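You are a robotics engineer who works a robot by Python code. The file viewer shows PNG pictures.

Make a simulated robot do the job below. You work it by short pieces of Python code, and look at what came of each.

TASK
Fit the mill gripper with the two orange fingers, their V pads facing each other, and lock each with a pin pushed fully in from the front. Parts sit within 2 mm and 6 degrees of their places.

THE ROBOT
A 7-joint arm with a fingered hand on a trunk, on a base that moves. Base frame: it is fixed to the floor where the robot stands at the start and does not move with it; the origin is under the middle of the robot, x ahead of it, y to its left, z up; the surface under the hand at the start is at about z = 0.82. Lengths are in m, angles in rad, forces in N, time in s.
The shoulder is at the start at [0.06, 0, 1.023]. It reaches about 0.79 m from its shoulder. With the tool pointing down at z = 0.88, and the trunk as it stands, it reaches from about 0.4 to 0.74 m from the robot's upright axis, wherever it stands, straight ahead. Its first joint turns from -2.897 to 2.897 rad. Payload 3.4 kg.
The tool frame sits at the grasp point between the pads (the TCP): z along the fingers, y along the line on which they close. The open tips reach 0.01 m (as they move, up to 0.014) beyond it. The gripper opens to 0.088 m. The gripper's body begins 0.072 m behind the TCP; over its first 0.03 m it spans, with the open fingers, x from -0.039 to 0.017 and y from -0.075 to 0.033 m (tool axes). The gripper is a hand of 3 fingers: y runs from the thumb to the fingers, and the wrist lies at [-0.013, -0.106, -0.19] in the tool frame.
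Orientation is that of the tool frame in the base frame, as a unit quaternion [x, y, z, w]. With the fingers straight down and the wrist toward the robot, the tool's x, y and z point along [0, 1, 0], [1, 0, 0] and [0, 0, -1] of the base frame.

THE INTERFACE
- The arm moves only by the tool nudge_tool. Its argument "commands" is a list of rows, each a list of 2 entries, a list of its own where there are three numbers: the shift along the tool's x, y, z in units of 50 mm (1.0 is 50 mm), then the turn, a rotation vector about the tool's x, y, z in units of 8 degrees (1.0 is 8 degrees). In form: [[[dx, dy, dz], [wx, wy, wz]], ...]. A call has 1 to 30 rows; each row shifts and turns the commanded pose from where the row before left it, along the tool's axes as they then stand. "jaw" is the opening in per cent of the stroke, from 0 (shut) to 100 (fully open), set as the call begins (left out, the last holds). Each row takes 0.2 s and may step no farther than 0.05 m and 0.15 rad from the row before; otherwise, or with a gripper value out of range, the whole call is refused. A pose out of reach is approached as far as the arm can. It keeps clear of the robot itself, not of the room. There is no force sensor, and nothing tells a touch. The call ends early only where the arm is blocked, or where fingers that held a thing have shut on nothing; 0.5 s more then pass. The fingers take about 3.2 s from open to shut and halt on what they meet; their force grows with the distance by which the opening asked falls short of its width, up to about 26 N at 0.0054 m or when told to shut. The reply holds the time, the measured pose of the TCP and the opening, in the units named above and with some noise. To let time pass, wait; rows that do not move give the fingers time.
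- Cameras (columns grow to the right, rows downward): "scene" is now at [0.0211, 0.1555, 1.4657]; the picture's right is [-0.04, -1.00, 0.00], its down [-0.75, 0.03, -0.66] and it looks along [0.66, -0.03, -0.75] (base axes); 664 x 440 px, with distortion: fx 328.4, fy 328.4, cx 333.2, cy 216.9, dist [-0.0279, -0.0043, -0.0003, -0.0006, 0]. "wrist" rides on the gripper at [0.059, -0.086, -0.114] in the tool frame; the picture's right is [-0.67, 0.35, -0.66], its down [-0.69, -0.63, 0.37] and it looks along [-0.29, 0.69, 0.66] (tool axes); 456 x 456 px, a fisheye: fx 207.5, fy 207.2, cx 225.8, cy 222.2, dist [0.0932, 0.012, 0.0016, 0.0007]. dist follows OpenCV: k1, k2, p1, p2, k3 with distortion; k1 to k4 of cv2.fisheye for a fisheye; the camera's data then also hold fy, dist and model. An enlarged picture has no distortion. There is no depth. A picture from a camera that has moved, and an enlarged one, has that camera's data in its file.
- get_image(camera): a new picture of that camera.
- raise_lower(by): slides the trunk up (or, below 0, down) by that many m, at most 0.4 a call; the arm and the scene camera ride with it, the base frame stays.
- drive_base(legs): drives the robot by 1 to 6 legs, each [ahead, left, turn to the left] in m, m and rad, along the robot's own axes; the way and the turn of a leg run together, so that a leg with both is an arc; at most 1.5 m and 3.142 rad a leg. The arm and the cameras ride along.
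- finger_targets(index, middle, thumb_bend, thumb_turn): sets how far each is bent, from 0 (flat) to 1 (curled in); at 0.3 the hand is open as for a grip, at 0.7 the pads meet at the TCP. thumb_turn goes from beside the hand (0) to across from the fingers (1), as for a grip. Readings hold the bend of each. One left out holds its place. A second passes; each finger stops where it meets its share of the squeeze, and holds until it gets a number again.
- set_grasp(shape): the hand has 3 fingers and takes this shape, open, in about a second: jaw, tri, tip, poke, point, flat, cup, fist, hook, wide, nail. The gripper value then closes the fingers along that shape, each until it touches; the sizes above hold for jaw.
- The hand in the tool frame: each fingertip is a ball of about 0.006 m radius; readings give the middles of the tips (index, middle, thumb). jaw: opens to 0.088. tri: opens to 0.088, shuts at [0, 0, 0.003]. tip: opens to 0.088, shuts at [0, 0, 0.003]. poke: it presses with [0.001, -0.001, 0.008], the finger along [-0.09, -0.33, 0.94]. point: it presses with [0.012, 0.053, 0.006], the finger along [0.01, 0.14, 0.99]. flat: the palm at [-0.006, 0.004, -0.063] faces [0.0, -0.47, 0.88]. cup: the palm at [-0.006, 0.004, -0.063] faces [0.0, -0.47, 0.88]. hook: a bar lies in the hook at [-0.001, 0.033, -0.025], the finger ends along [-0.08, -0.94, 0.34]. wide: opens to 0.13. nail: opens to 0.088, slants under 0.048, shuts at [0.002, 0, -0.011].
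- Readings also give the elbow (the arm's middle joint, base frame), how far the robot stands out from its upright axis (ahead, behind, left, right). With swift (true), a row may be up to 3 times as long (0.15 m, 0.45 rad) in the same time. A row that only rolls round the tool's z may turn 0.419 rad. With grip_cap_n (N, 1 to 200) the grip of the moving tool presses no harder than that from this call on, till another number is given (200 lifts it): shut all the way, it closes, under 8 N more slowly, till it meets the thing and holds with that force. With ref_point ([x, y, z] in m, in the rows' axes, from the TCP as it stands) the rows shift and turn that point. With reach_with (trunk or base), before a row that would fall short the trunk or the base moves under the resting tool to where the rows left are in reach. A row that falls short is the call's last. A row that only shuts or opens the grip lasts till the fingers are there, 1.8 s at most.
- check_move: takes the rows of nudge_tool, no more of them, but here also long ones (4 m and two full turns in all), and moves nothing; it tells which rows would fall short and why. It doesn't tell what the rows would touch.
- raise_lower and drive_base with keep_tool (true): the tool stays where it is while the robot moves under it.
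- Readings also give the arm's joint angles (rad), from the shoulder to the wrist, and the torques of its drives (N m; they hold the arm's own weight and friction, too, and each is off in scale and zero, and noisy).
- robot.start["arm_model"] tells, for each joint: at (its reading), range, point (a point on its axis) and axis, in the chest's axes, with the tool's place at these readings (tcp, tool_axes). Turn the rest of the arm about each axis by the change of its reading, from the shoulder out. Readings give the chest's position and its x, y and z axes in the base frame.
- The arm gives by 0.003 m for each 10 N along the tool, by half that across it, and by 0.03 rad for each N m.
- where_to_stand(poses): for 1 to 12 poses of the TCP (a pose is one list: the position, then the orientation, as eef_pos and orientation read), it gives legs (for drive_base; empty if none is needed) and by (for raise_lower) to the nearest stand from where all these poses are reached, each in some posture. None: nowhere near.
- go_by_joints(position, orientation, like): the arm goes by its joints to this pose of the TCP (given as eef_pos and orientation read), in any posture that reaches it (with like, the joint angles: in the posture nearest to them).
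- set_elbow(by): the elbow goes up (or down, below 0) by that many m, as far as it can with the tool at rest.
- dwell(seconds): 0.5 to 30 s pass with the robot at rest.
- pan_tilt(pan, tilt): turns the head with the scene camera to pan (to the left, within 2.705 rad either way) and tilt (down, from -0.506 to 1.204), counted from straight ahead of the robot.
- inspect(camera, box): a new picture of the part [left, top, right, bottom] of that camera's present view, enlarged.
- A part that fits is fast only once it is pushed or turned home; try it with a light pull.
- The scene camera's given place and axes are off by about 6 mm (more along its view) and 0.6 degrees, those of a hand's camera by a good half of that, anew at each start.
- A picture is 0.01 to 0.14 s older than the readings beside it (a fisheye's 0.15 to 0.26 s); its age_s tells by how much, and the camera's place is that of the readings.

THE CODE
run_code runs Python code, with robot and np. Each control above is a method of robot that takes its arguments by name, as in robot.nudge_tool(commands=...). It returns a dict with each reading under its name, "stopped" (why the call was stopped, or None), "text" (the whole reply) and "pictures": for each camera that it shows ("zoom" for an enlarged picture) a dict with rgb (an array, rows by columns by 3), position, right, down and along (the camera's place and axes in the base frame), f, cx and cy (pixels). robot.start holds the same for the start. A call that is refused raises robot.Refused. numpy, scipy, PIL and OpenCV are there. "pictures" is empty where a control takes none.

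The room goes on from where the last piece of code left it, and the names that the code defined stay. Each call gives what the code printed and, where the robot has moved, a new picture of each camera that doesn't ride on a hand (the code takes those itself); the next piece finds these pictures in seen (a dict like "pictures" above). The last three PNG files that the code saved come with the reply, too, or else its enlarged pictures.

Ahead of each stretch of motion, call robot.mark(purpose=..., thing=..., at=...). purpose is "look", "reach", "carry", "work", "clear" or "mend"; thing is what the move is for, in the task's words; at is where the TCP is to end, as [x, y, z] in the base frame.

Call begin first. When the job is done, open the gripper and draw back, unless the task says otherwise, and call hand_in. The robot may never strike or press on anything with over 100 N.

Request:
begin()

```text
The code runs in /workdir/runs/start0.
clock: 0.0
eef_pos: [0.4308, 0.1756, 1.131]
orientation: [0.708, 0.707, 0.0, 0.0]
gripper_width: 0.0877
shape: jaw
bend: [0.3, 0.3, 0.3, 0.97]
fingertips: [[0.0055, 0.049, 0.0024], [-0.0091, 0.0497, 0.0035], [-0.0002, -0.0492, 0.0008]]
joint angles: [-0.492, -0.127, 0.051, 1.691, -0.363, 1.037, 0.644]
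joint torques: [-0.27, -7.48, 0.23, -3.93, -0.09, -0.33, 0.03]
elbow: [0.0607, 0.003, 1.2827]
trunk travel left (down, up): [-0.496, 0.094]
robot x, y, heading: [0.0012, -0.0002, 0.002]
stands out: [0.495, 0.245, 0.253, 0.236]
chest position: [-0.0011, 0.0004, 1.0213]
chest axes: [[1.0, 0.0, 0.0005], [0.0, 1.0, -0.0007], [-0.0005, 0.0007, 1.0]]
head pan, tilt: [-0.044, 0.852]
at 0 s; pictures: scene
```

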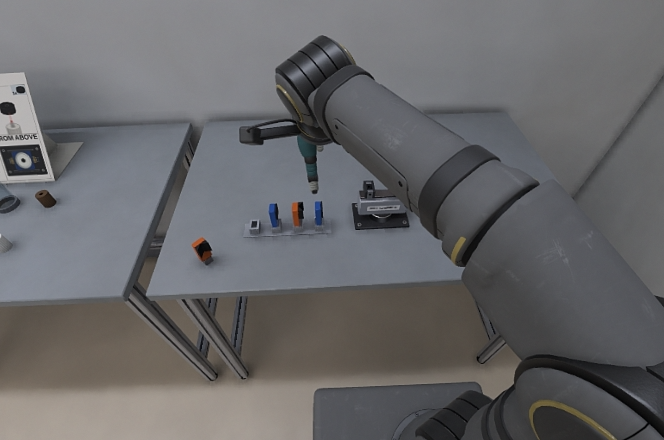

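```python
from PIL import Image
import json
print({k:v for k,v in robot.start.items() if k not in('pictures','text')})
def sv(p,name):
    Image.fromarray(np.asarray(p['rgb']).astype(np.uint8)).save(name)
r=robot.inspect(camera='scene',box=[335,165,425,245]); z1=r['pictures']['zoom']; sv(z1,'a.png'); print(r['text']); print({k:v for k,v in z1.items() if k!='rgb'}, z1['rgb'].shape)
r=robot.inspect(camera='scene',box=[235,180,345,250]); z2=r['pictures']['zoom']; sv(z2,'b.png')
r=robot.inspect(camera='scene',box=[170,222,240,278]); z3=r['pictures']['zoom']; sv(z3,'c.png')
```

```text
{'stopped': None, 'clock': 0.0, 'eef_pos': [0.4308, 0.1756, 1.131], 'orientation': [0.708, 0.707, 0.0, 0.0], 'gripper_width': 0.0877, 'shape': 'jaw', 'bend': [0.3, 0.3, 0.3, 0.97], 'fingertips': [[0.0055, 0.049, 0.0024], [-0.0091, 0.0497, 0.0035], [-0.0002, -0.0492, 0.0008]], 'joint angles': [-0.492, -0.127, 0.051, 1.691, -0.363, 1.037, 0.644], 'joint torques': [-0.27, -7.48, 0.23, -3.93, -0.09, -0.33, 0.03], 'elbow': [0.0607, 0.003, 1.2827], 'trunk travel left (down, up)': [-0.496, 0.094], 'robot x, y, heading': [0.0012, -0.0002, 0.002], 'stands out': [0.495, 0.245, 0.253, 0.236], 'chest position': [-0.0011, 0.0004, 1.0213], 'chest axes': [[1.0, 0.0, 0.0005], [0.0, 1.0, -0.0007], [-0.0005, 0.0007, 1.0]], 'head pan, tilt': [-0.044, 0.852], 'arm_model': {'at': [-0.49218, -0.12758, 0.05096, 1.69035, -0.36285, 1.03673, 0.6435], 'range': [[-2.86234, 2.86234], [-1.46608, 2.05949], [-2.56563, 2.56563], [0.03491, 2.56563], [-2.86234, 2.86234], [-2.00713, 2.00713], [-3.00197, 3.00197]], 'point': [[0.0605, -0.0006, -0.1532], [0.0606, -0.0008, 0.0003], [0.0518, -0.0055, 0.0778], [0.0606, 0.001, 0.2629], [0.1454, 0.0523, 0.298], [0.3263, 0.1614, 0.2996], [0.3684, 0.1615, 0.2436]], 'axis': [[-0.0005, 0.0007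, -1.0], [-0.4726, 0.8813, 0.0009], [-0.1115, -0.0608, 0.9919], [-0.5164, 0.8563, -0.0055], [0.8563, 0.5164, 0.0077], [-0.4794, 0.8003, -0.3602], [0.6013, 0.0006, -0.799]], 'slides': [False, False, False, False, False, False, False], 'tcp': [0.4321, 0.1742, 0.1097], 'tool_axes': [[-0.0001, 1.0, 0.0007], [1.0, 0.0001, -0.0006], [-0.0006, 0.0007, -1.0]]}}
5.49 times; it has an f, cx and cy of its own
{'position': array([0.0211, 0.1555, 1.4657]), 'right': array([-4.330e-02, -9.991e-01,  7.000e-04]), 'down': array([-0.7512,  0.0321, -0.6593]), 'along': array([ 0.6586, -0.0291, -0.7519]), 'f': 1802.8, 'cx': 74.1, 'cy': 285.5, 'age_s': 0.032} (441, 664, 3)
at 0 s; pictures: a.png, b.png, c.png
```

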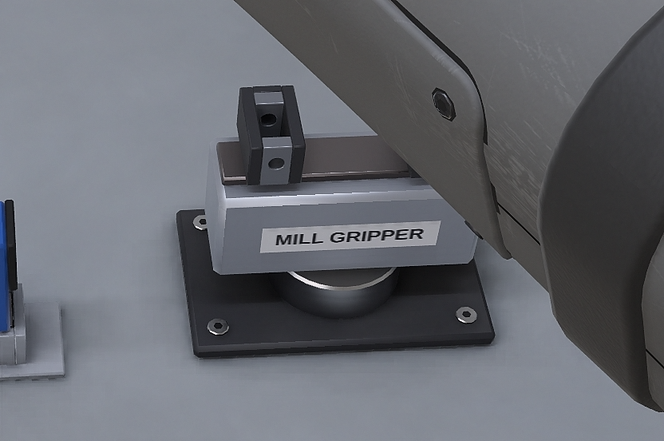

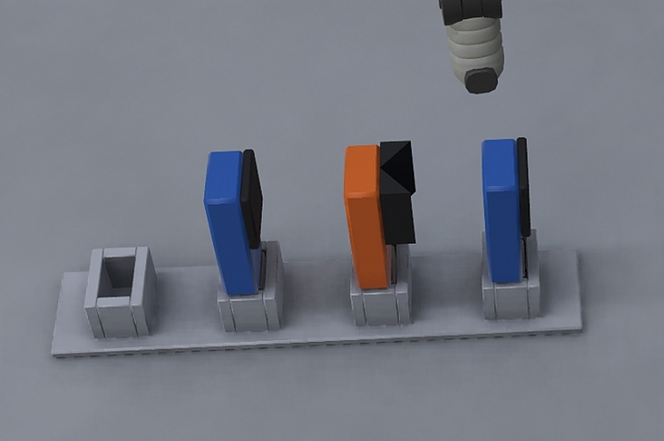

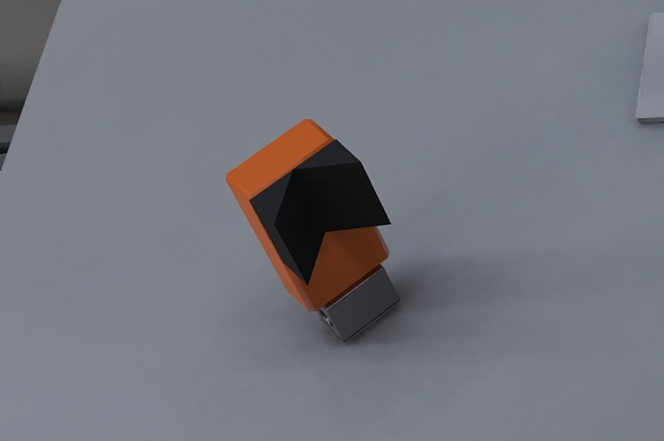

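```python
r=robot.get_image(camera='wrist'); w0=r['pictures']['wrist']; print({k:v for k,v in w0.items() if k!='rgb'})
Image.fromarray(w0['rgb']).resize((912,912),Image.LANCZOS).save('a.png')
s0=robot.start['pictures']['scene']
Image.fromarray(s0['rgb']).resize((1328,880),Image.LANCZOS).save('b.png')
r=robot.inspect(camera='scene',box=[0,60,130,260]); sv(r['pictures']['zoom'],'c.png')
```

```text
{'position': array([0.3443, 0.2349, 1.2456]), 'right': array([ 0.3478, -0.6701,  0.6557]), 'down': array([-0.6298, -0.6851, -0.366 ]), 'along': array([ 0.6945, -0.2858, -0.6603]), 'f': 207.5, 'cx': 225.8, 'cy': 222.2, 'fy': 207.2, 'dist': array([0.0932, 0.012 , 0.0016, 0.0007]), 'model': 'fisheye', 'age_s': 0.177}
at 0 s; pictures: a.png, b.png, c.png
```

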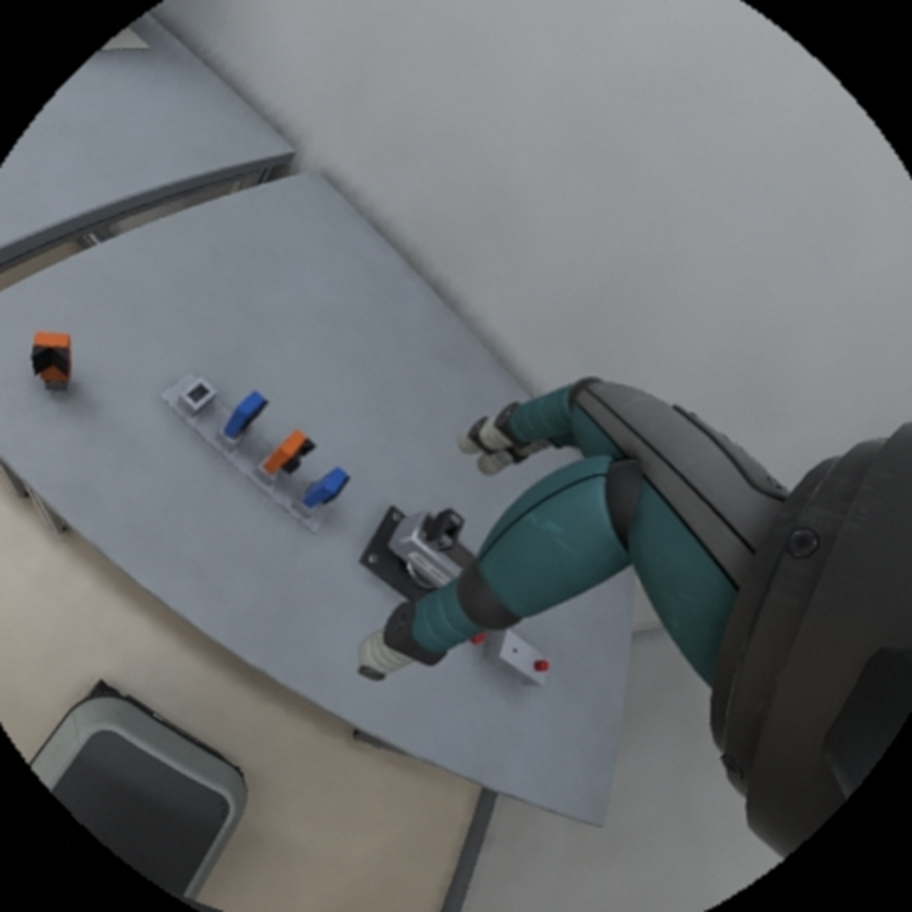

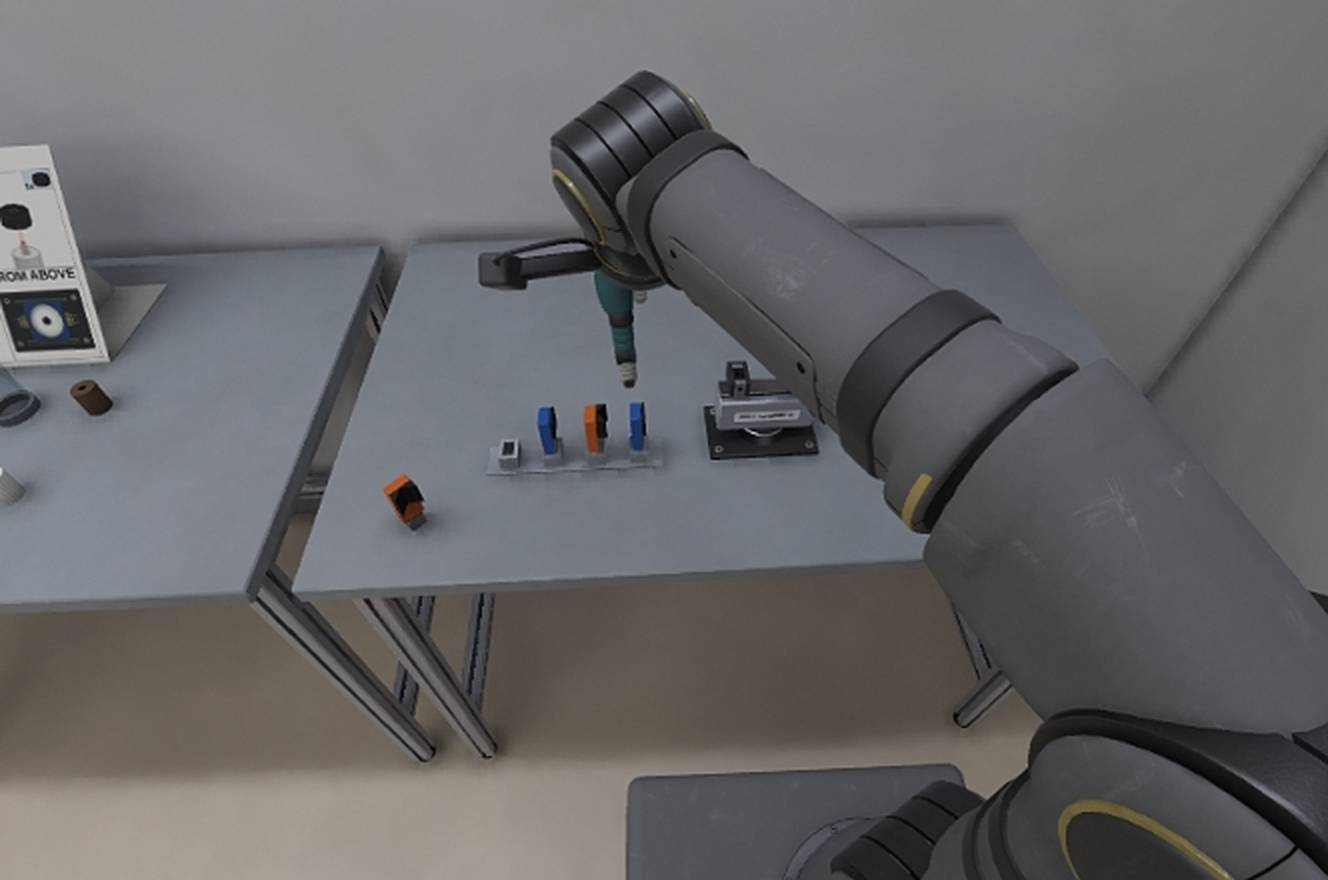

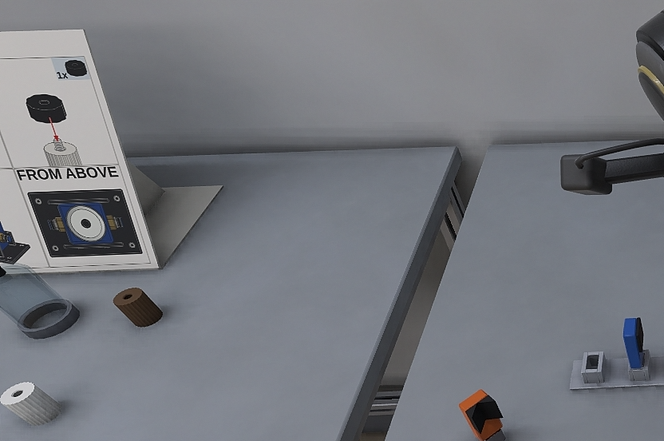

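```python
r=robot.inspect(camera='wrist',box=[220,295,290,365]); wz1=r['pictures']['zoom']; sv(wz1,'a.png'); print(r['text']); print({k:v for k,v in wz1.items() if k!='rgb'}, wz1['rgb'].shape)
r=robot.inspect(camera='wrist',box=[170,235,250,315]); wz2=r['pictures']['zoom']; sv(wz2,'b.png')
r=robot.inspect(camera='wrist',box=[0,145,70,215]); wz3=r['pictures']['zoom']; sv(wz3,'c.png')
r=robot.inspect(camera='wrist',box=[75,170,185,280]); wz4=r['pictures']['zoom']
```

```text
5.05 times; it has an f, cx and cy of its own
{'position': array([0.3443, 0.2349, 1.2456]), 'right': array([ 0.3478, -0.6701,  0.6557]), 'down': array([-0.6298, -0.6851, -0.366 ]), 'along': array([ 0.6945, -0.2858, -0.6603]), 'f': 1048.0, 'cx': 56.9, 'cy': -379.9, 'age_s': 0.177} (456, 456, 3)
at 0 s; pictures: a.png, b.png, c.png
```

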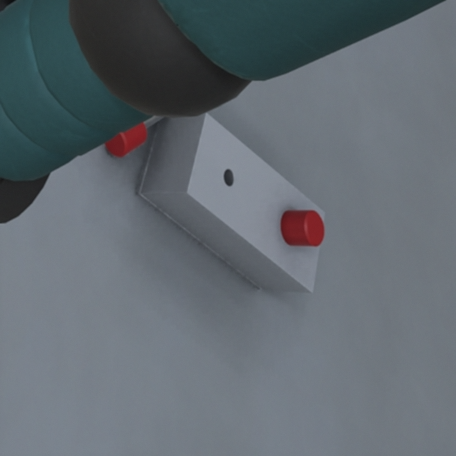

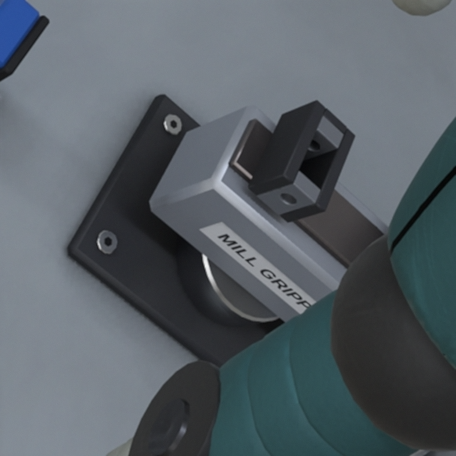

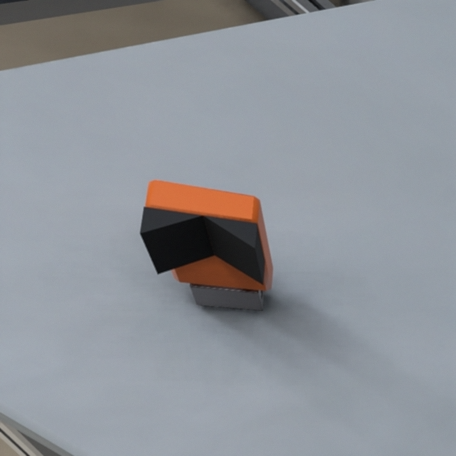

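```python
import cv2
from scipy.spatial.transform import Rotation as Rot
np.set_printoptions(precision=4,suppress=True,linewidth=150)
def CR(p): return np.array([p['right'],p['down'],p['along']]).T
def ray(p,uv):
    d=CR(p)@np.array([(uv[0]-p['cx'])/p['f'],(uv[1]-p['cy'])/p['f'],1.0]); return np.array(p['position']),d/np.linalg.norm(d)
def onz(p,uv,z):
    o,d=ray(p,uv); return o+d*(z-o[2])/d[2]
def tri(*obs):
    A=np.zeros((3,3));b=np.zeros(3);rs=[]
    for p,uv in obs:
        o,d=ray(p,uv);M=np.eye(3)-np.outer(d,d);A+=M;b+=M@o;rs.append((o,M))
    X=np.linalg.solve(A,b); return X,np.array([np.linalg.norm(M@(X-o)) for o,M in rs])
def proj(p,X):
    q=(np.atleast_2d(X)-p['position'])@CR(p); return np.c_[q[:,0]/q[:,2]*p['f']+p['cx'],q[:,1]/q[:,2]*p['f']+p['cy']]
print('screw FL',tri((z1,(217.5,326)),(wz2,(107,241))))
print('screw BL',tri((z1,(202,221)),(wz2,(173,124))))
print('hole',tri((z1,(276.5,163.5)),(wz2,(288.5,199))))
print('socket top FL',tri((z1,(246.5,138)),(wz2,(291,183))))
print('socket top BL',tri((z1,(239.5,87)),(wz2,(318,101))))
print('socket top BR',tri((z1,(293,85)),(wz2,(355,135))))
print('socket top FR',tri((z1,(305,137)),(wz2,(325,212))))
print('V bottom',tri((z3,(325,232)),(wz3,(214,255))))
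print('V top',tri((z3,(294,168)),(wz3,(204,216))))
print('V l',tri((z3,(308,284)),(wz3,(158,273))))
print('V r',tri((z3,(391,224)),(wz3,(264,284))))
print('tang',tri((z3,(345,342)),(wz3,(197,305))))
print('tang',tri((z3,(401,301)),(wz3,(262,309))))
print('pin',onz(wz1,(126,140),0.826),onz(wz1,(312,228),0.87))
sv(wz4,'a.png')
```

```text
screw FL (array([0.5627, 0.0645, 0.8142]), array([0.0008, 0.0008]))
screw BL (array([0.631 , 0.0655, 0.8139]), array([0.0007, 0.0007]))
hole (array([0.5803, 0.0416, 0.9046]), array([0.0001, 0.0001]))
socket top FL (array([0.5682, 0.0584, 0.9318]), array([0.0005, 0.0005]))
socket top BL (array([0.6191, 0.0546, 0.9152]), array([0.0003, 0.0003]))
socket top BR (array([0.6214, 0.03  , 0.9133]), array([0.0002, 0.0002]))
socket top FR (array([0.5782, 0.0315, 0.9203]), array([0.0015, 0.0015]))
V bottom (array([0.4581, 0.4287, 0.8649]), array([0.0031, 0.0031]))
V top (array([0.4581, 0.428 , 0.8955]), array([0.0029, 0.0029]))
V l (array([0.4402, 0.4296, 0.8651]), array([0.0032, 0.0032]))
V r (array([0.4614, 0.4113, 0.8628]), array([0.0031, 0.0031]))
tang (array([0.4506, 0.4347, 0.8191]), array([0.0031, 0.0031]))
tang (array([0.4658, 0.4221, 0.8173]), array([0.0036, 0.0036]))
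pin [ 0.5571 -0.117   0.826 ] [ 0.5623 -0.2109  0.87  ]
at 0 s; pictures: a.png
```

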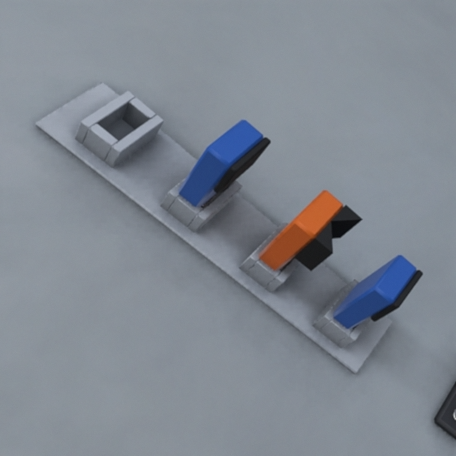

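```python
def zoom(cam,c,half):
    if cam=='scene': box=[c[0]-half*1.5,c[1]-half,c[0]+half*1.5,c[1]+half]
    else: box=[c[0]-half,c[1]-half,c[0]+half,c[1]+half]
    r=robot.inspect(camera=cam,box=[int(round(b)) for b in box]); p=r['pictures']['zoom']; p['cam']=cam; return p,r
p,r=zoom('wrist',(248,222),25); sv(p,'a.png'); print(r.keys(), r['text'],p['f'],p['position'],p['along']); ft_w=p
p,r=zoom('wrist',(196,322),25); sv(p,'b.png'); print(p['f'],p['position'],p['along']); th_w=p
p,r=zoom('scene',(314,170),30); sv(p,'c.png'); print(p['f'],p['position'],p['along']); ft_s=p
R0=Rot.from_quat(robot.start['orientation']).as_matrix(); P0=np.array(robot.start['eef_pos'])
T=np.array(robot.start['fingertips'])@R0.T+P0
for q in (ft_w,th_w,ft_s): print(proj(q,T))
print([m for m in dir(robot) if not m.startswith('_')])
```

```text
dict_keys(['stopped', 'text', '8.20 times; it has an f, cx and cy of its own', 'pictures']) 8.20 times; it has an f, cx and cy of its own 1701.1 [0.3443 0.2349 1.2456] [ 0.6945 -0.2858 -0.6603]
1524.5 [0.3443 0.2349 1.2456] [ 0.6945 -0.2858 -0.6603]
2404.6 [0.0211 0.1555 1.4657] [ 0.6586 -0.0291 -0.7519]
[[ 101.8003  178.0568]
 [ 182.4751  267.8285]
 [-284.1908 1078.5579]]
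[[ 523.544  -613.8338]
 [ 595.8436 -533.3817]
 [ 177.6247  193.1817]]
[[274.9464  37.4733]
 [338.4496  37.9848]
 [296.6154 323.3421]]
['Refused', 'start']
at 0 s; pictures: a.png, b.png, c.png
```

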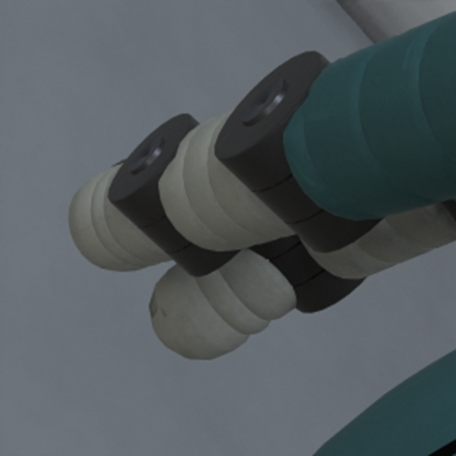

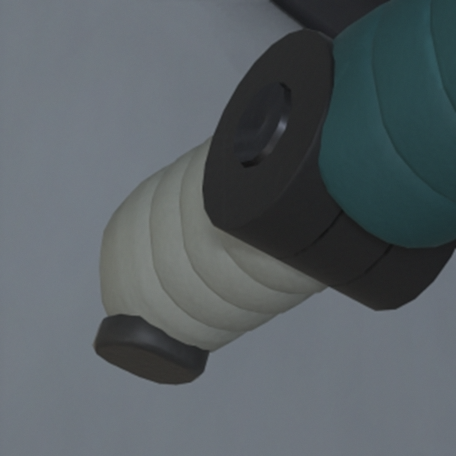

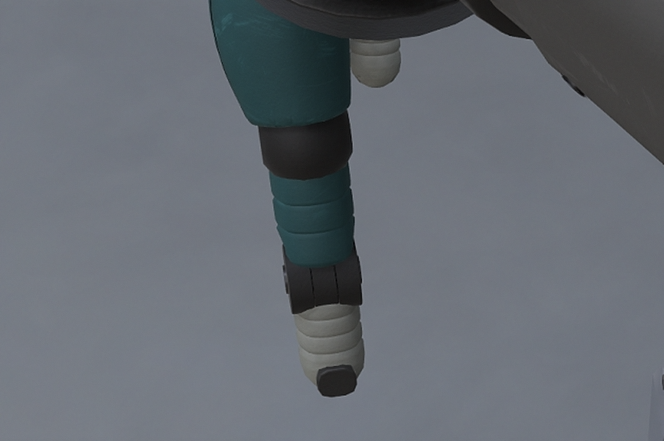

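```python
from scipy.optimize import least_squares
VIEWS={}  # name -> (cam, pos, R)
OBS=[]    # (view, point, unit ray in cam, sigma_rad)
KNOWN={}  # point -> (xyz, sigma)
def orth(M):
    u,s,vt=np.linalg.svd(M); return u@vt
def reg(p,view):
    p['view']=view
    if view not in VIEWS: VIEWS[view]=('scene' if view[0]=='s' else 'wrist',np.array(p['position']),orth(CR(p)))
    return p
for q in (z1,z2,z3,ft_s): reg(q,'s0')
for q in (wz1,wz2,wz3,wz4,ft_w,th_w): reg(q,'w0')
def ob(p,name,uv,s=1.0):
    d=np.array([(uv[0]-p['cx'])/p['f'],(uv[1]-p['cy'])/p['f'],1.0]); n=np.linalg.norm(d)
    OBS[:]=[o for o in OBS if not(o[0]==p['view'] and o[1]==name)]
    OBS.append((p['view'],name,d/n,s/p['f']/n**1.5))
CAL={'scene':np.zeros(6),'wrist':np.zeros(6)}; VD={}; PT={}
def vpose(view,cal=None,vd=None):
    cam,pos,R=VIEWS[view]; c=(CAL if cal is None else cal)[cam]+(VD if vd is None else vd).get(view,np.zeros(6))
    return pos+R@c[:3],R@Rot.from_rotvec(c[3:]).as_matrix()
def C(p):
    q=dict(p); pos,R=vpose(p['view']); q['position']=pos; q['right'],q['down'],q['along']=R.T; return q
def ba(show=True,extra=None):
    names=sorted({o[1] for o in OBS if o[1] in KNOWN or sum(x[1]==o[1] for x in OBS)>1}); obs=[o for o in OBS if o[1] in names]
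    vs=sorted({o[0] for o in obs}); X0=[]
    for n in names:
        if n in KNOWN: X0.append(KNOWN[n][0]); continue
        A=np.zeros((3,3));b=np.zeros(3)
        for o in obs:
            if o[1]==n:
                pos,R=vpose(o[0]);d=R@o[2];M=np.eye(3)-np.outer(d,d);A+=M;b+=M@pos
        X0.append(np.linalg.solve(A,b))
    def un(x): return {'scene':x[:6],'wrist':x[6:12]},{v:x[12+6*i:18+6*i] for i,v in enumerate(vs)},{n:x[12+6*len(vs)+3*i:15+6*len(vs)+3*i] for i,n in enumerate(names)}
    def res(x):
        cal,vd,pt=un(x); ps={v:vpose(v,cal,vd) for v in vs}; out=[]
        for v,n,d,s in obs:
            pos,R=ps[v]; e=(pt[n]-pos)@R; out.append((e/np.linalg.norm(e)-d)/s)
        out.append(cal['scene']/np.array([.005,.005,.008,.008,.008,.008])); out.append(cal['wrist']/np.array([.003,.003,.004,.005,.005,.005]))
        for v in vs: out.append(vd[v]/np.array([.0003]*3+[.001]*3))
        for n in names:
            if n in KNOWN: out.append((pt[n]-KNOWN[n][0])/KNOWN[n][1])
        if extra: out.append(np.array(extra(pt)))
        return np.concatenate(out)
    x0=np.concatenate([CAL['scene'],CAL['wrist']]+[VD.get(v,np.zeros(6)) for v in vs]+X0)
    s=least_squares(res,x0,x_scale=1e-3,loss='soft_l1',f_scale=2.0)
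    cal,vd,pt=un(s.x); CAL.update(cal);VD.update(vd);PT.update(pt)
    if show:
        print('cal',CAL); 
        for v in vs: print(v,vd[v]*1000)
        r=np.linalg.norm(s.fun[:3*len(obs)].reshape(-1,3),axis=1)
        for n in names: print(n,pt[n],[(o[0],round(float(e),1)) for o,e in zip(obs,r) if o[1]==n])
for i,n in enumerate(['idx0','mid0','thb0']): KNOWN[n]=(T[i],0.0008)
ob(ft_w,'idx0',(120,217),4);ob(ft_w,'mid0',(203,307),4);ob(th_w,'thb0',(172,278),8)
ob(ft_s,'mid0',(376,63),2);ob(ft_s,'thb0',(333,358),3)
ob(z1,'scrFL',(217.5,326));ob(wz2,'scrFL',(107,241));ob(z1,'scrBL',(202,221));ob(wz2,'scrBL',(173,124))
ob(z1,'holeL',(276.5,163.5));ob(wz2,'holeL',(288.5,199))
ob(z1,'LtBL',(239.5,87),1.5);ob(wz2,'LtBL',(318,101),1.5);ob(z1,'LtBR',(293,85),1.5);ob(wz2,'LtBR',(355,135),1.5)
for n,a,b in [('Vb',(325,232),(214,255)),('Vt',(294,168),(204,216)),('Vl',(308,284),(158,273)),('Vr',(391,224),(264,284)),('tgl',(345,342),(197,305)),('tgr',(401,301),(262,309))]:
    ob(z3,'A'+n,a,1.5);ob(wz3,'A'+n,b,1.5)
for n,a,b in [('rkFL',(52,354),(36,123)),('rkFR',(582,328),(357,372)),('rkBL',(63,272),(103,83)),('BVfar',(411,141),(362,220))]:
    ob(z2,n,a,1.5);ob(wz4,n,b,1.5)
ba()
def pix(cam,X,pic):
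    q=(np.array(X)-pic['position'])@CR(pic)
    if cam=='scene':
        x,y=q[:2]/q[2]; r2=x*x+y*y; k=1-0.0279*r2-0.0043*r2*r2; return np.array([333.2+328.4*x*k,216.9+328.4*y*k])
    r=np.hypot(q[0],q[1]); th=np.arctan2(r,q[2]); td=th*(1+0.0932*th**2+0.012*th**4+0.0016*th**6+0.0007*th**8)
    return np.array([225.8+207.5*td*q[0]/r,222.2+207.2*td*q[1]/r])
PICS={}
def full(cam,view):
    p=robot.get_image(camera=cam)['pictures'][cam]; reg(p,view); PICS[view,'full']=p; return p
def look(view,X,size,name,fn=None):
    cam=VIEWS[view][0]; pos,R=vpose(view); pic={'position':pos,'right':R[:,0],'down':R[:,1],'along':R[:,2]}
    c=pix(cam,X,pic); d=np.linalg.norm(np.array(X)-pos)
    half=max(size/2/d*(328.4 if cam=='scene' else 215),10)
    W,H=(664,440) if cam=='scene' else (456,456); hx=half*(1.5 if cam=='scene' else 1)
    box=[max(0,c[0]-hx),max(0,c[1]-half),min(W,c[0]+hx),min(H,c[1]+half)]
    p=robot.inspect(camera=cam,box=[int(round(b)) for b in box])['pictures']['zoom']; reg(p,view); PICS[view,name]=p
    if fn: sv(p,fn)
    return p
for v in('s0','w0'):
    look(v,PT['holeL']+[0.015,0,0],0.075,'sockL'); look(v,PT['AVb']+[0,0,-0.01],0.11,'A'); look(v,[0.575,0.215,0.86],0.11,'B'); look(v,[0.59,0.02,0.85],0.16,'mill')
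```

```text
cal {'scene': array([-0.0056, -0.008 ,  0.0022, -0.0028, -0.0043, -0.0022]), 'wrist': array([-0.0014, -0.0032,  0.0035,  0.0055,  0.0001,  0.0004])}
s0 [-0.0177 -0.0224  0.0031 -0.0438 -0.0645 -0.0341]
w0 [-0.0135 -0.0283  0.018   0.1945  0.0024  0.0151]
AVb [0.4635 0.4351 0.8647] [('s0', 0.1), ('w0', 0.1)]
AVl [0.4455 0.4359 0.8651] [('s0', 0.0), ('w0', 0.1)]
AVr [0.4665 0.4173 0.8635] [('s0', 0.0), ('w0', 0.0)]
AVt [0.4636 0.4345 0.8952] [('s0', 0.6), ('w0', 0.7)]
Atgl [0.456  0.4412 0.8189] [('s0', 0.0), ('w0', 0.0)]
Atgr [0.4711 0.4283 0.8175] [('s0', 0.7), ('w0', 1.0)]
BVfar [0.5742 0.2126 0.9012] [('s0', 0.1), ('w0', 0.1)]
LtBL [0.6137 0.0657 0.9277] [('s0', 0.1), ('w0', 0.1)]
LtBR [0.617  0.0415 0.9248] [('s0', 0.2), ('w0', 0.2)]
holeL [0.5775 0.0525 0.9158] [('s0', 0.1), ('w0', 0.0)]
idx0 [0.4799 0.1808 1.1288] [('w0', 0.2)]
mid0 [0.4806 0.166  1.1276] [('w0', 0.6), ('s0', 0.5)]
rkBL [0.5791 0.3662 0.8216] [('s0', 0.6), ('w0', 0.7)]
rkFL [0.5378 0.3663 0.8181] [('s0', 0.2), ('w0', 0.2)]
rkFR [0.5429 0.1461 0.8181] [('s0', 0.3), ('w0', 0.4)]
scrBL [0.6265 0.0761 0.8279] [('s0', 0.3), ('w0', 0.2)]
scrFL [0.5615 0.0743 0.826 ] [('s0', 0.1), ('w0', 0.1)]
thb0 [0.381  0.1758 1.1298] [('w0', 0.6), ('s0', 0.1)]
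at 0 s; pictures: 019_zoom.png, 020_zoom.png, 021_zoom.png
```

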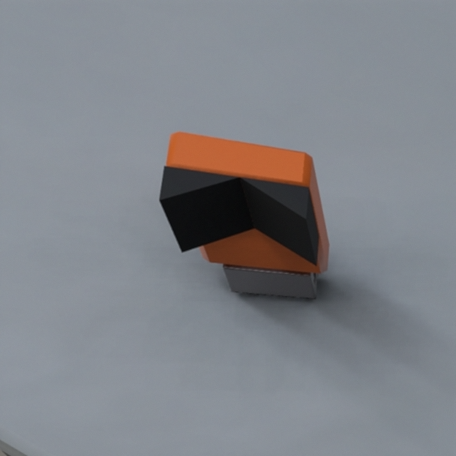

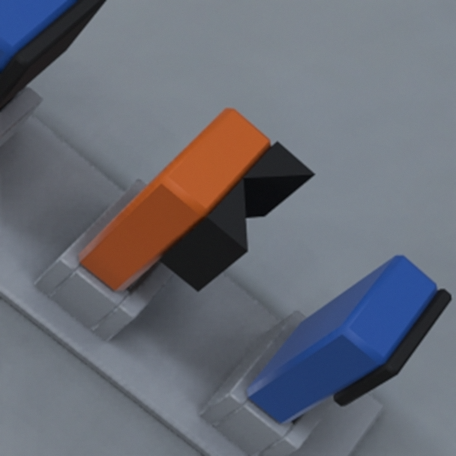

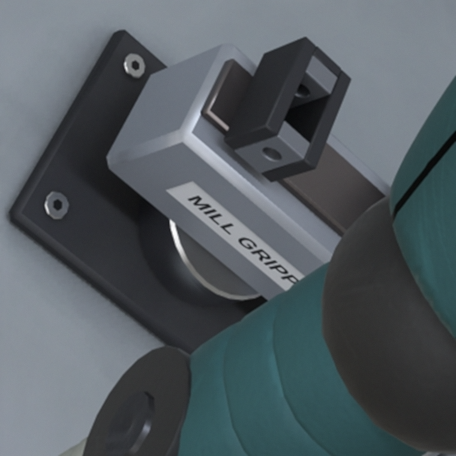

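```python
from scipy.spatial.transform import Slerp
RD=np.array([[0,1,0],[1,0,0],[0,0,-1.]]).T
def Rz(a): return Rot.from_euler('z',a,degrees=True).as_matrix()
def Ry(a): return Rot.from_euler('y',a,degrees=True).as_matrix()
def Rx(a): return Rot.from_euler('x',a,degrees=True).as_matrix()
def down(yaw): return Rz(yaw)@RD
ST={'P':P0.copy(),'R':orth(R0),'r':robot.start,'Pc':P0.copy(),'Rc':orth(R0)}
def upd(r):
    ST['r']=r; ST['P']=np.array(r['eef_pos']); ST['R']=Rot.from_quat(r['orientation']).as_matrix()
def rows_of(poses,P=None,R=None):
    P=ST['Pc'] if P is None else P; R=ST['Rc'] if R is None else R; rows=[]
    for p,r in poses:
        rows.append([list(map(float,R.T@(np.array(p)-P)/0.05)),list(map(float,Rot.from_matrix(R.T@r).as_rotvec()/np.radians(8)))]); P,R=np.array(p),r
    return rows
def path(way,v=0.035,w=0.12,P=None,R=None,blend=0.03):
    P=ST['Pc'] if P is None else P; R=ST['Rc'] if R is None else R
    ps=[P]+[np.array(a,float) for a,b in way]; rs=[R]+[b for a,b in way]
    t=[0]
    for i in range(len(way)): t.append(t[-1]+max(np.linalg.norm(ps[i+1]-ps[i])/v,Rot.from_matrix(rs[i].T@rs[i+1]).magnitude()/w,1e-6))
    sl=Slerp(t,Rot.from_matrix(np.array(rs))); ps=np.array(ps); L=t[-1]
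    n=int(np.ceil(L+1.2)) if L>1 else (2 if L>0.5 else 1)
    sp=np.ones(n)
    if n>2: sp[0]=0.5; sp[-1]=0.35
    s=np.clip(np.cumsum(sp)/sp.sum()*L,0,L); out=[]
    for x in s:
        h=min(blend/v,x,L-x); xs=np.clip(x+np.linspace(-h,h,9),0,L)
        out.append((np.array([np.interp(xs,t,ps[:,k]).mean() for k in range(3)]),sl(xs).mean().as_matrix()))
    return out
def rep(r):
    for k in('stopped','clock','eef_pos','gripper_width','bend','fingertips','joint angles','joint torques','elbow','chest position'): print(' ',k,r.get(k))
    print('  err mm',(ST['P']-ST['Pc'])*1000,'deg',np.degrees(Rot.from_matrix(ST['R']@ST['Rc'].T).as_rotvec()))
def run(poses,quiet=False,**kw):
    for i in range(0,len(poses),30):
        ch=poses[i:i+30]; r=robot.nudge_tool(commands=rows_of(ch),**kw); upd(r); ST['Pc'],ST['Rc']=np.array(ch[-1][0]),ch[-1][1]
        if r['stopped']:
            print('STOPPED',r['text']); ST['Pc'],ST['Rc']=ST['P'].copy(),ST['R'].copy(); break
    if not quiet: rep(r)
    return r
def go(way,v=0.035,w=0.12,blend=0.03,**kw): return run(path(way,v,w,blend=blend),**kw)
def chk(way): print(robot.check_move(commands=rows_of(way))['text'])
A_=np.array([0.467,0.4385,0.885])
chk([(A_+[0,0,.06],down(48.5)),(A_,down(48.5)),(A_+[0,0,.12],down(48.5)),([0.55,0.2,1.03],down(-20)),([0.597,-0.02,1.03],down(-90)),([0.597,-0.02,0.97],down(-90))])
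chk([([0.56,0.235,0.95],down(0)),([0.56,0.235,0.885],down(0)),([0.56,0.235,1.03],down(0)),([0.597,0.05,1.03],down(0)),([0.597,0.05,0.97],down(0))])
chk([([0.56,0.235,0.95],down(90)),([0.56,0.235,0.885],down(90)),([0.56,0.235,1.03],down(90)),([0.597,0.05,1.03],down(90)),([0.597,0.05,0.97],down(90))])
```

```text
every row is in reach
fingertips at the last pose, as now bent (base frame): [[0.603, -0.069, 0.969], [0.589, -0.07, 0.968], [0.598, 0.03, 0.97]]
every row is in reach
fingertips at the last pose, as now bent (base frame): [[0.647, 0.055, 0.969], [0.648, 0.041, 0.968], [0.548, 0.05, 0.97]]
would fall short: row 4, 5 (row 4: the arm is stretched; short by 0.045 m and 0.0 rad; another posture of the arm reaches the last pose; with reach_with the robot looks for a place from which the rows are in reach)
fingertips at the last pose, as now bent (base frame): [[0.593, 0.099, 0.969], [0.607, 0.1, 0.968], [0.598, 0.0, 0.97]]
at 0 s; pictures: scene
```

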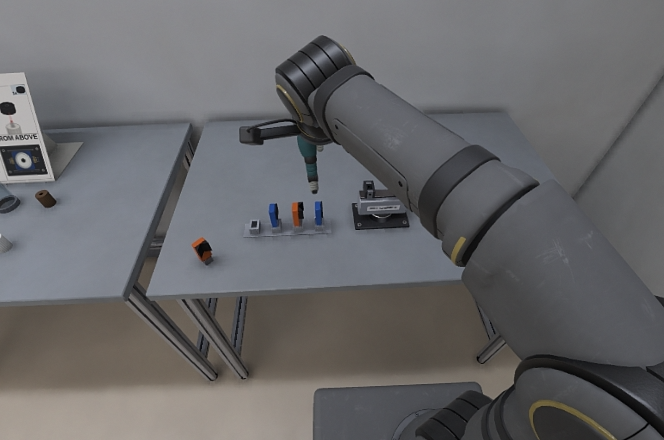

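```python
ST['Rc']=down(0)
robot.mark(purpose='reach',thing='loose orange finger',at=[0.467,0.4385,0.883])
r=go([(A_+[0,0,0.10],down(48.5)),(A_+[0,0,0.05],down(48.5))],jaw=52)
print(r['text'])
p=full('wrist','w1'); full('scene','s1')
Image.fromarray(p['rgb']).resize((912,912),Image.LANCZOS).save('a.png')
look('w1',PT['AVb']+[0,0,-0.0],0.1,'A','b.png'); look('s1',PT['AVb']+[0,0,0.02],0.15,'A','c.png')
```

```text
stopped None
  clock 3.7
  eef_pos [0.4671, 0.4378, 0.936]
  gripper_width 0.0449
  bend [0.5, 0.49, 0.5, 1.0]
  fingertips [[0.0058, 0.0274, 0.0031], [-0.0095, 0.0286, 0.0034], [0.0001, -0.0288, 0.002]]
  joint angles [-0.607, 0.688, 0.281, 1.265, -0.244, 0.565, 0.084]
  joint torques [0.08, -17.69, 1.91, -3.87, 0.09, -0.36, -0.02]
  elbow [0.21, 0.115, 1.2029]
  chest position [-0.0007, 0.0008, 1.0213]
  err mm [ 0.1 -0.7  1. ] deg [ 0.1071 -0.0406 -0.0815]
clock: 3.7
eef_pos: [0.4671, 0.4378, 0.936]
orientation: [0.355, 0.935, 0.001, 0.0]
gripper_width: 0.0449
shape: jaw
bend: [0.5, 0.49, 0.5, 1.0]
fingertips: [[0.0058, 0.0274, 0.0031], [-0.0095, 0.0286, 0.0034], [0.0001, -0.0288, 0.002]]
joint angles: [-0.607, 0.688, 0.281, 1.265, -0.244, 0.565, 0.084]
joint torques: [0.08, -17.69, 1.91, -3.87, 0.09, -0.36, -0.02]
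elbow: [0.21, 0.115, 1.2029]
joints allow a turn about the tool's z of: [1.222, -0.873]
trunk travel left (down, up): [-0.496, 0.094]
robot x, y, heading: [0.0012, -0.0002, 0.002]
stands out: [0.517, 0.245, 0.482, 0.236]
chest position: [-0.0007, 0.0008, 1.0213]
chest axes: [[1.0, 0.0, 0.0002], [0.0, 1.0, -0.0011], [-0.0002, 0.0011, 1.0]]
head pan, tilt: [-0.044, 0.852]
at 4 s; pictures: scene, a.png, b.png, c.png
```

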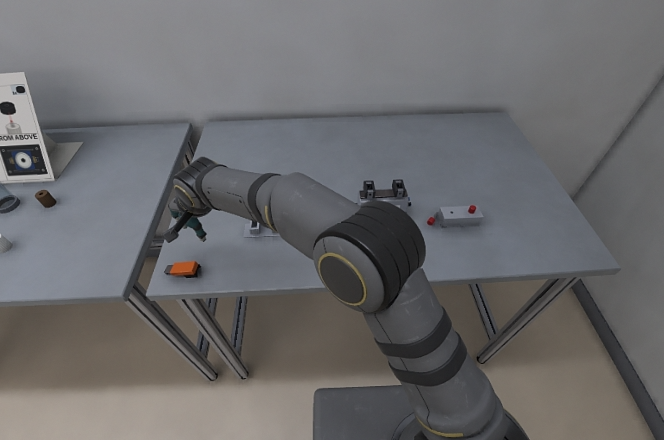

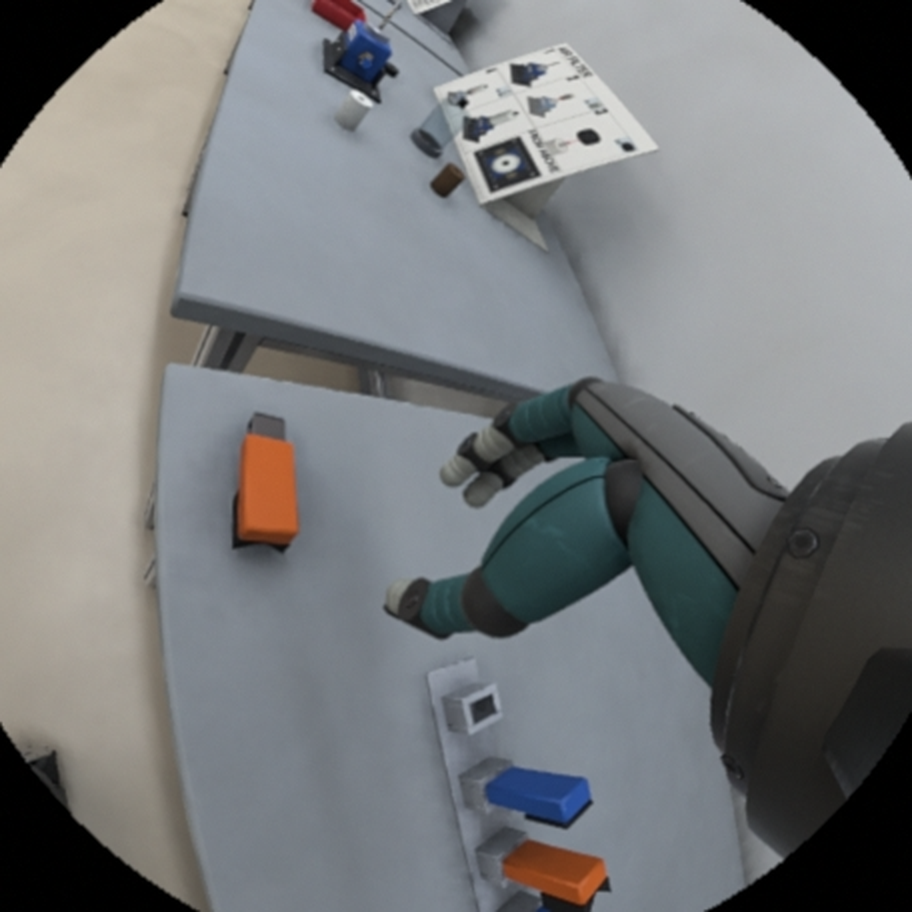

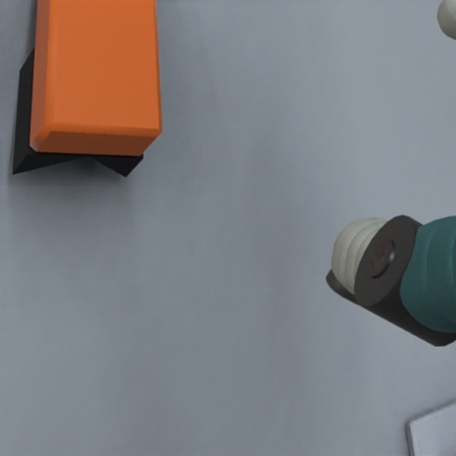

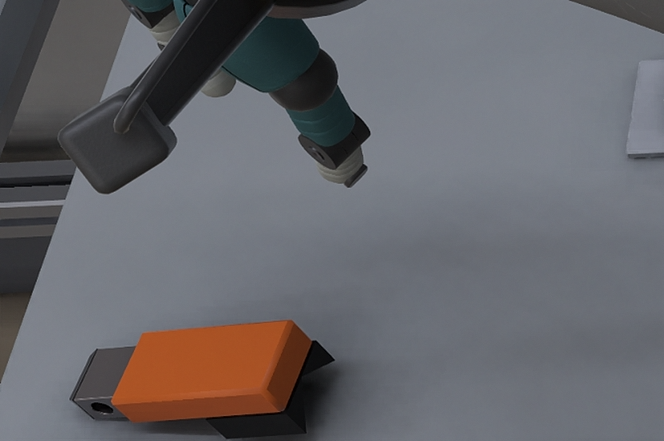

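```python
for p_,r_ in path([(A_+[0,0,0.10],down(48.5)),(A_+[0,0,0.05],down(48.5))],P=P0,R=down(0)): print(p_)
look('w1',[0.425,0.48,0.835],0.11,'A2','a.png'); look('s1',[0.425,0.48,0.835],0.11,'A2','b.png')
look('s1',[0.595,0.02,0.91],0.11,'socks','c.png')
```

```text
[0.4327 0.1897 1.1232]
[0.4366 0.2179 1.1075]
[0.4405 0.2462 1.0918]
[0.4444 0.2744 1.0761]
[0.4483 0.3026 1.0605]
[0.4522 0.3309 1.0448]
[0.4561 0.3591 1.0291]
[0.46   0.3873 1.0134]
[0.4638 0.4152 0.9975]
[0.4663 0.4336 0.976 ]
[0.467  0.4385 0.9464]
[0.467  0.4385 0.935 ]
at 4 s; pictures: a.png, b.png, c.png
```

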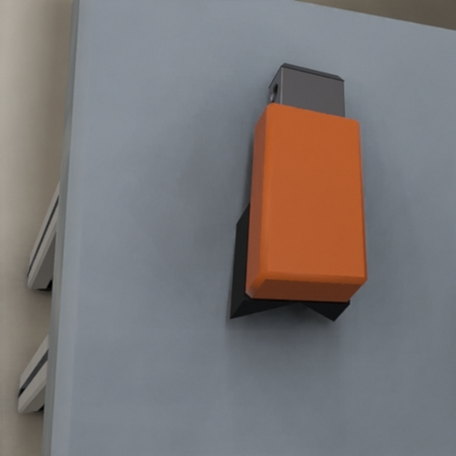

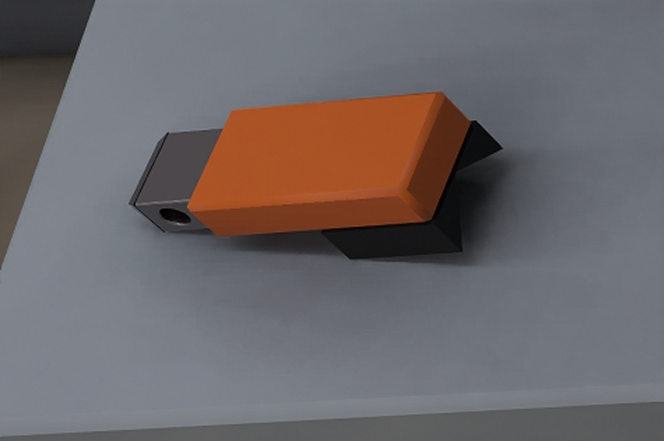

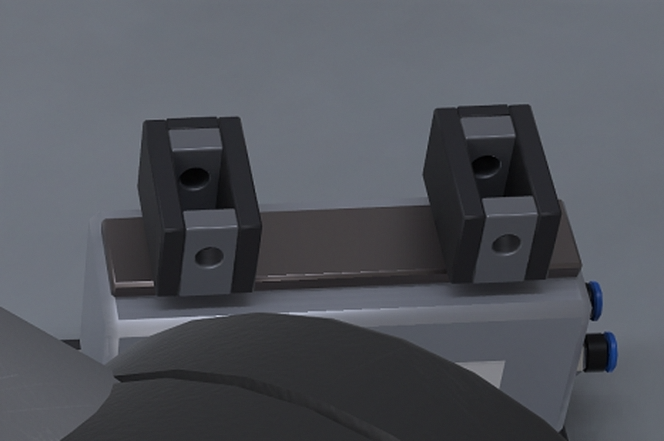

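```python
look('s1',[0.565,-0.15,0.84],0.12,'pins','a.png'); look('w1',[0.56,0.335,0.835],0.09,'slot','b.png'); look('w1',[0.56,0.23,0.865],0.12,'B','c.png')
```

```text
at 4 s; pictures: a.png, b.png, c.png
```

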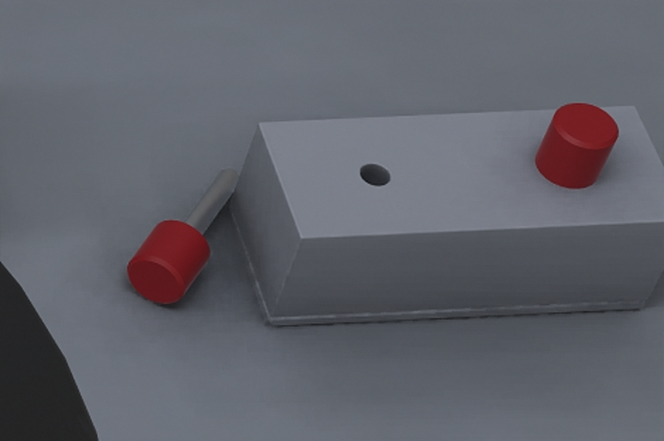

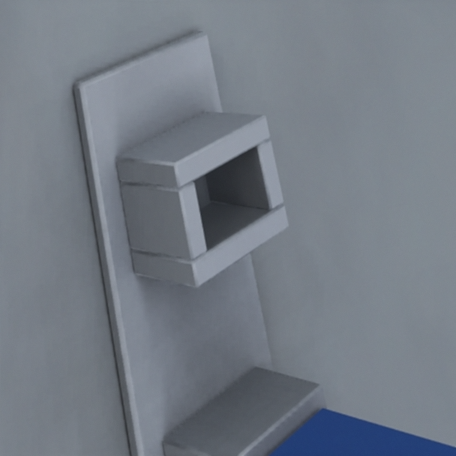

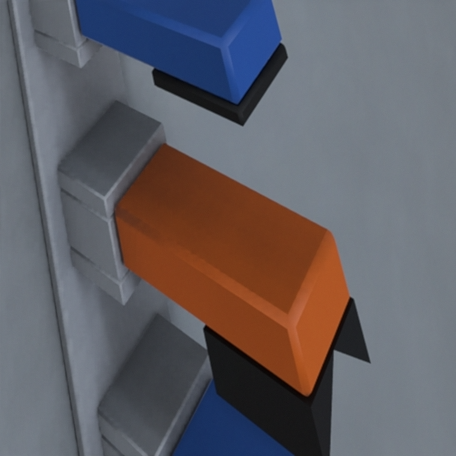

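```python
from PIL import ImageDraw
def crop(p,box,fn,k=3,gamma=1.0,marks=None,lines=None,step=20):
    a=(255*(np.asarray(p['rgb'])/255.)**gamma).astype(np.uint8)
    if box is None: box=[0,0,a.shape[1],a.shape[0]]
    im=Image.fromarray(a).crop(box); im=im.resize((int(im.width*k),int(im.height*k)),Image.BICUBIC); d=ImageDraw.Draw(im)
    f=lambda u,v:((u-box[0]+0.5)*k,(v-box[1]+0.5)*k)
    for u in range(-(-box[0]//step)*step,box[2],step):
        d.text((f(u,0)[0]+2,0),str(u),fill=(255,255,0))
        for v in range(-(-box[1]//step)*step,box[3],step):
            x,y=f(u,v); d.ellipse([x-1,y-1,x+1,y+1],fill=(255,255,0))
    for v in range(-(-box[1]//step)*step,box[3],step): d.text((0,f(0,v)[1]+2),str(v),fill=(255,255,0))
    if lines is not None:
        for L in lines: d.line([f(*q) for q in L],fill=(0,255,0),width=1)
    if marks is not None:
        for q in marks:
            x,y=f(*q); d.ellipse([x-1,y-1,x+1,y+1],fill=(0,255,255))
    im.save(fn)
crop(PICS['w1','A2'],[200,50,400,340],'a.png',4,0.7); crop(PICS['s1','A2'],[110,70,520,280],'b.png',3.5,0.7); crop(z2,[40,130,450,370],'c.png',3.5,0.8)
```

```text
at 4 s; pictures: a.png, b.png, c.png
```

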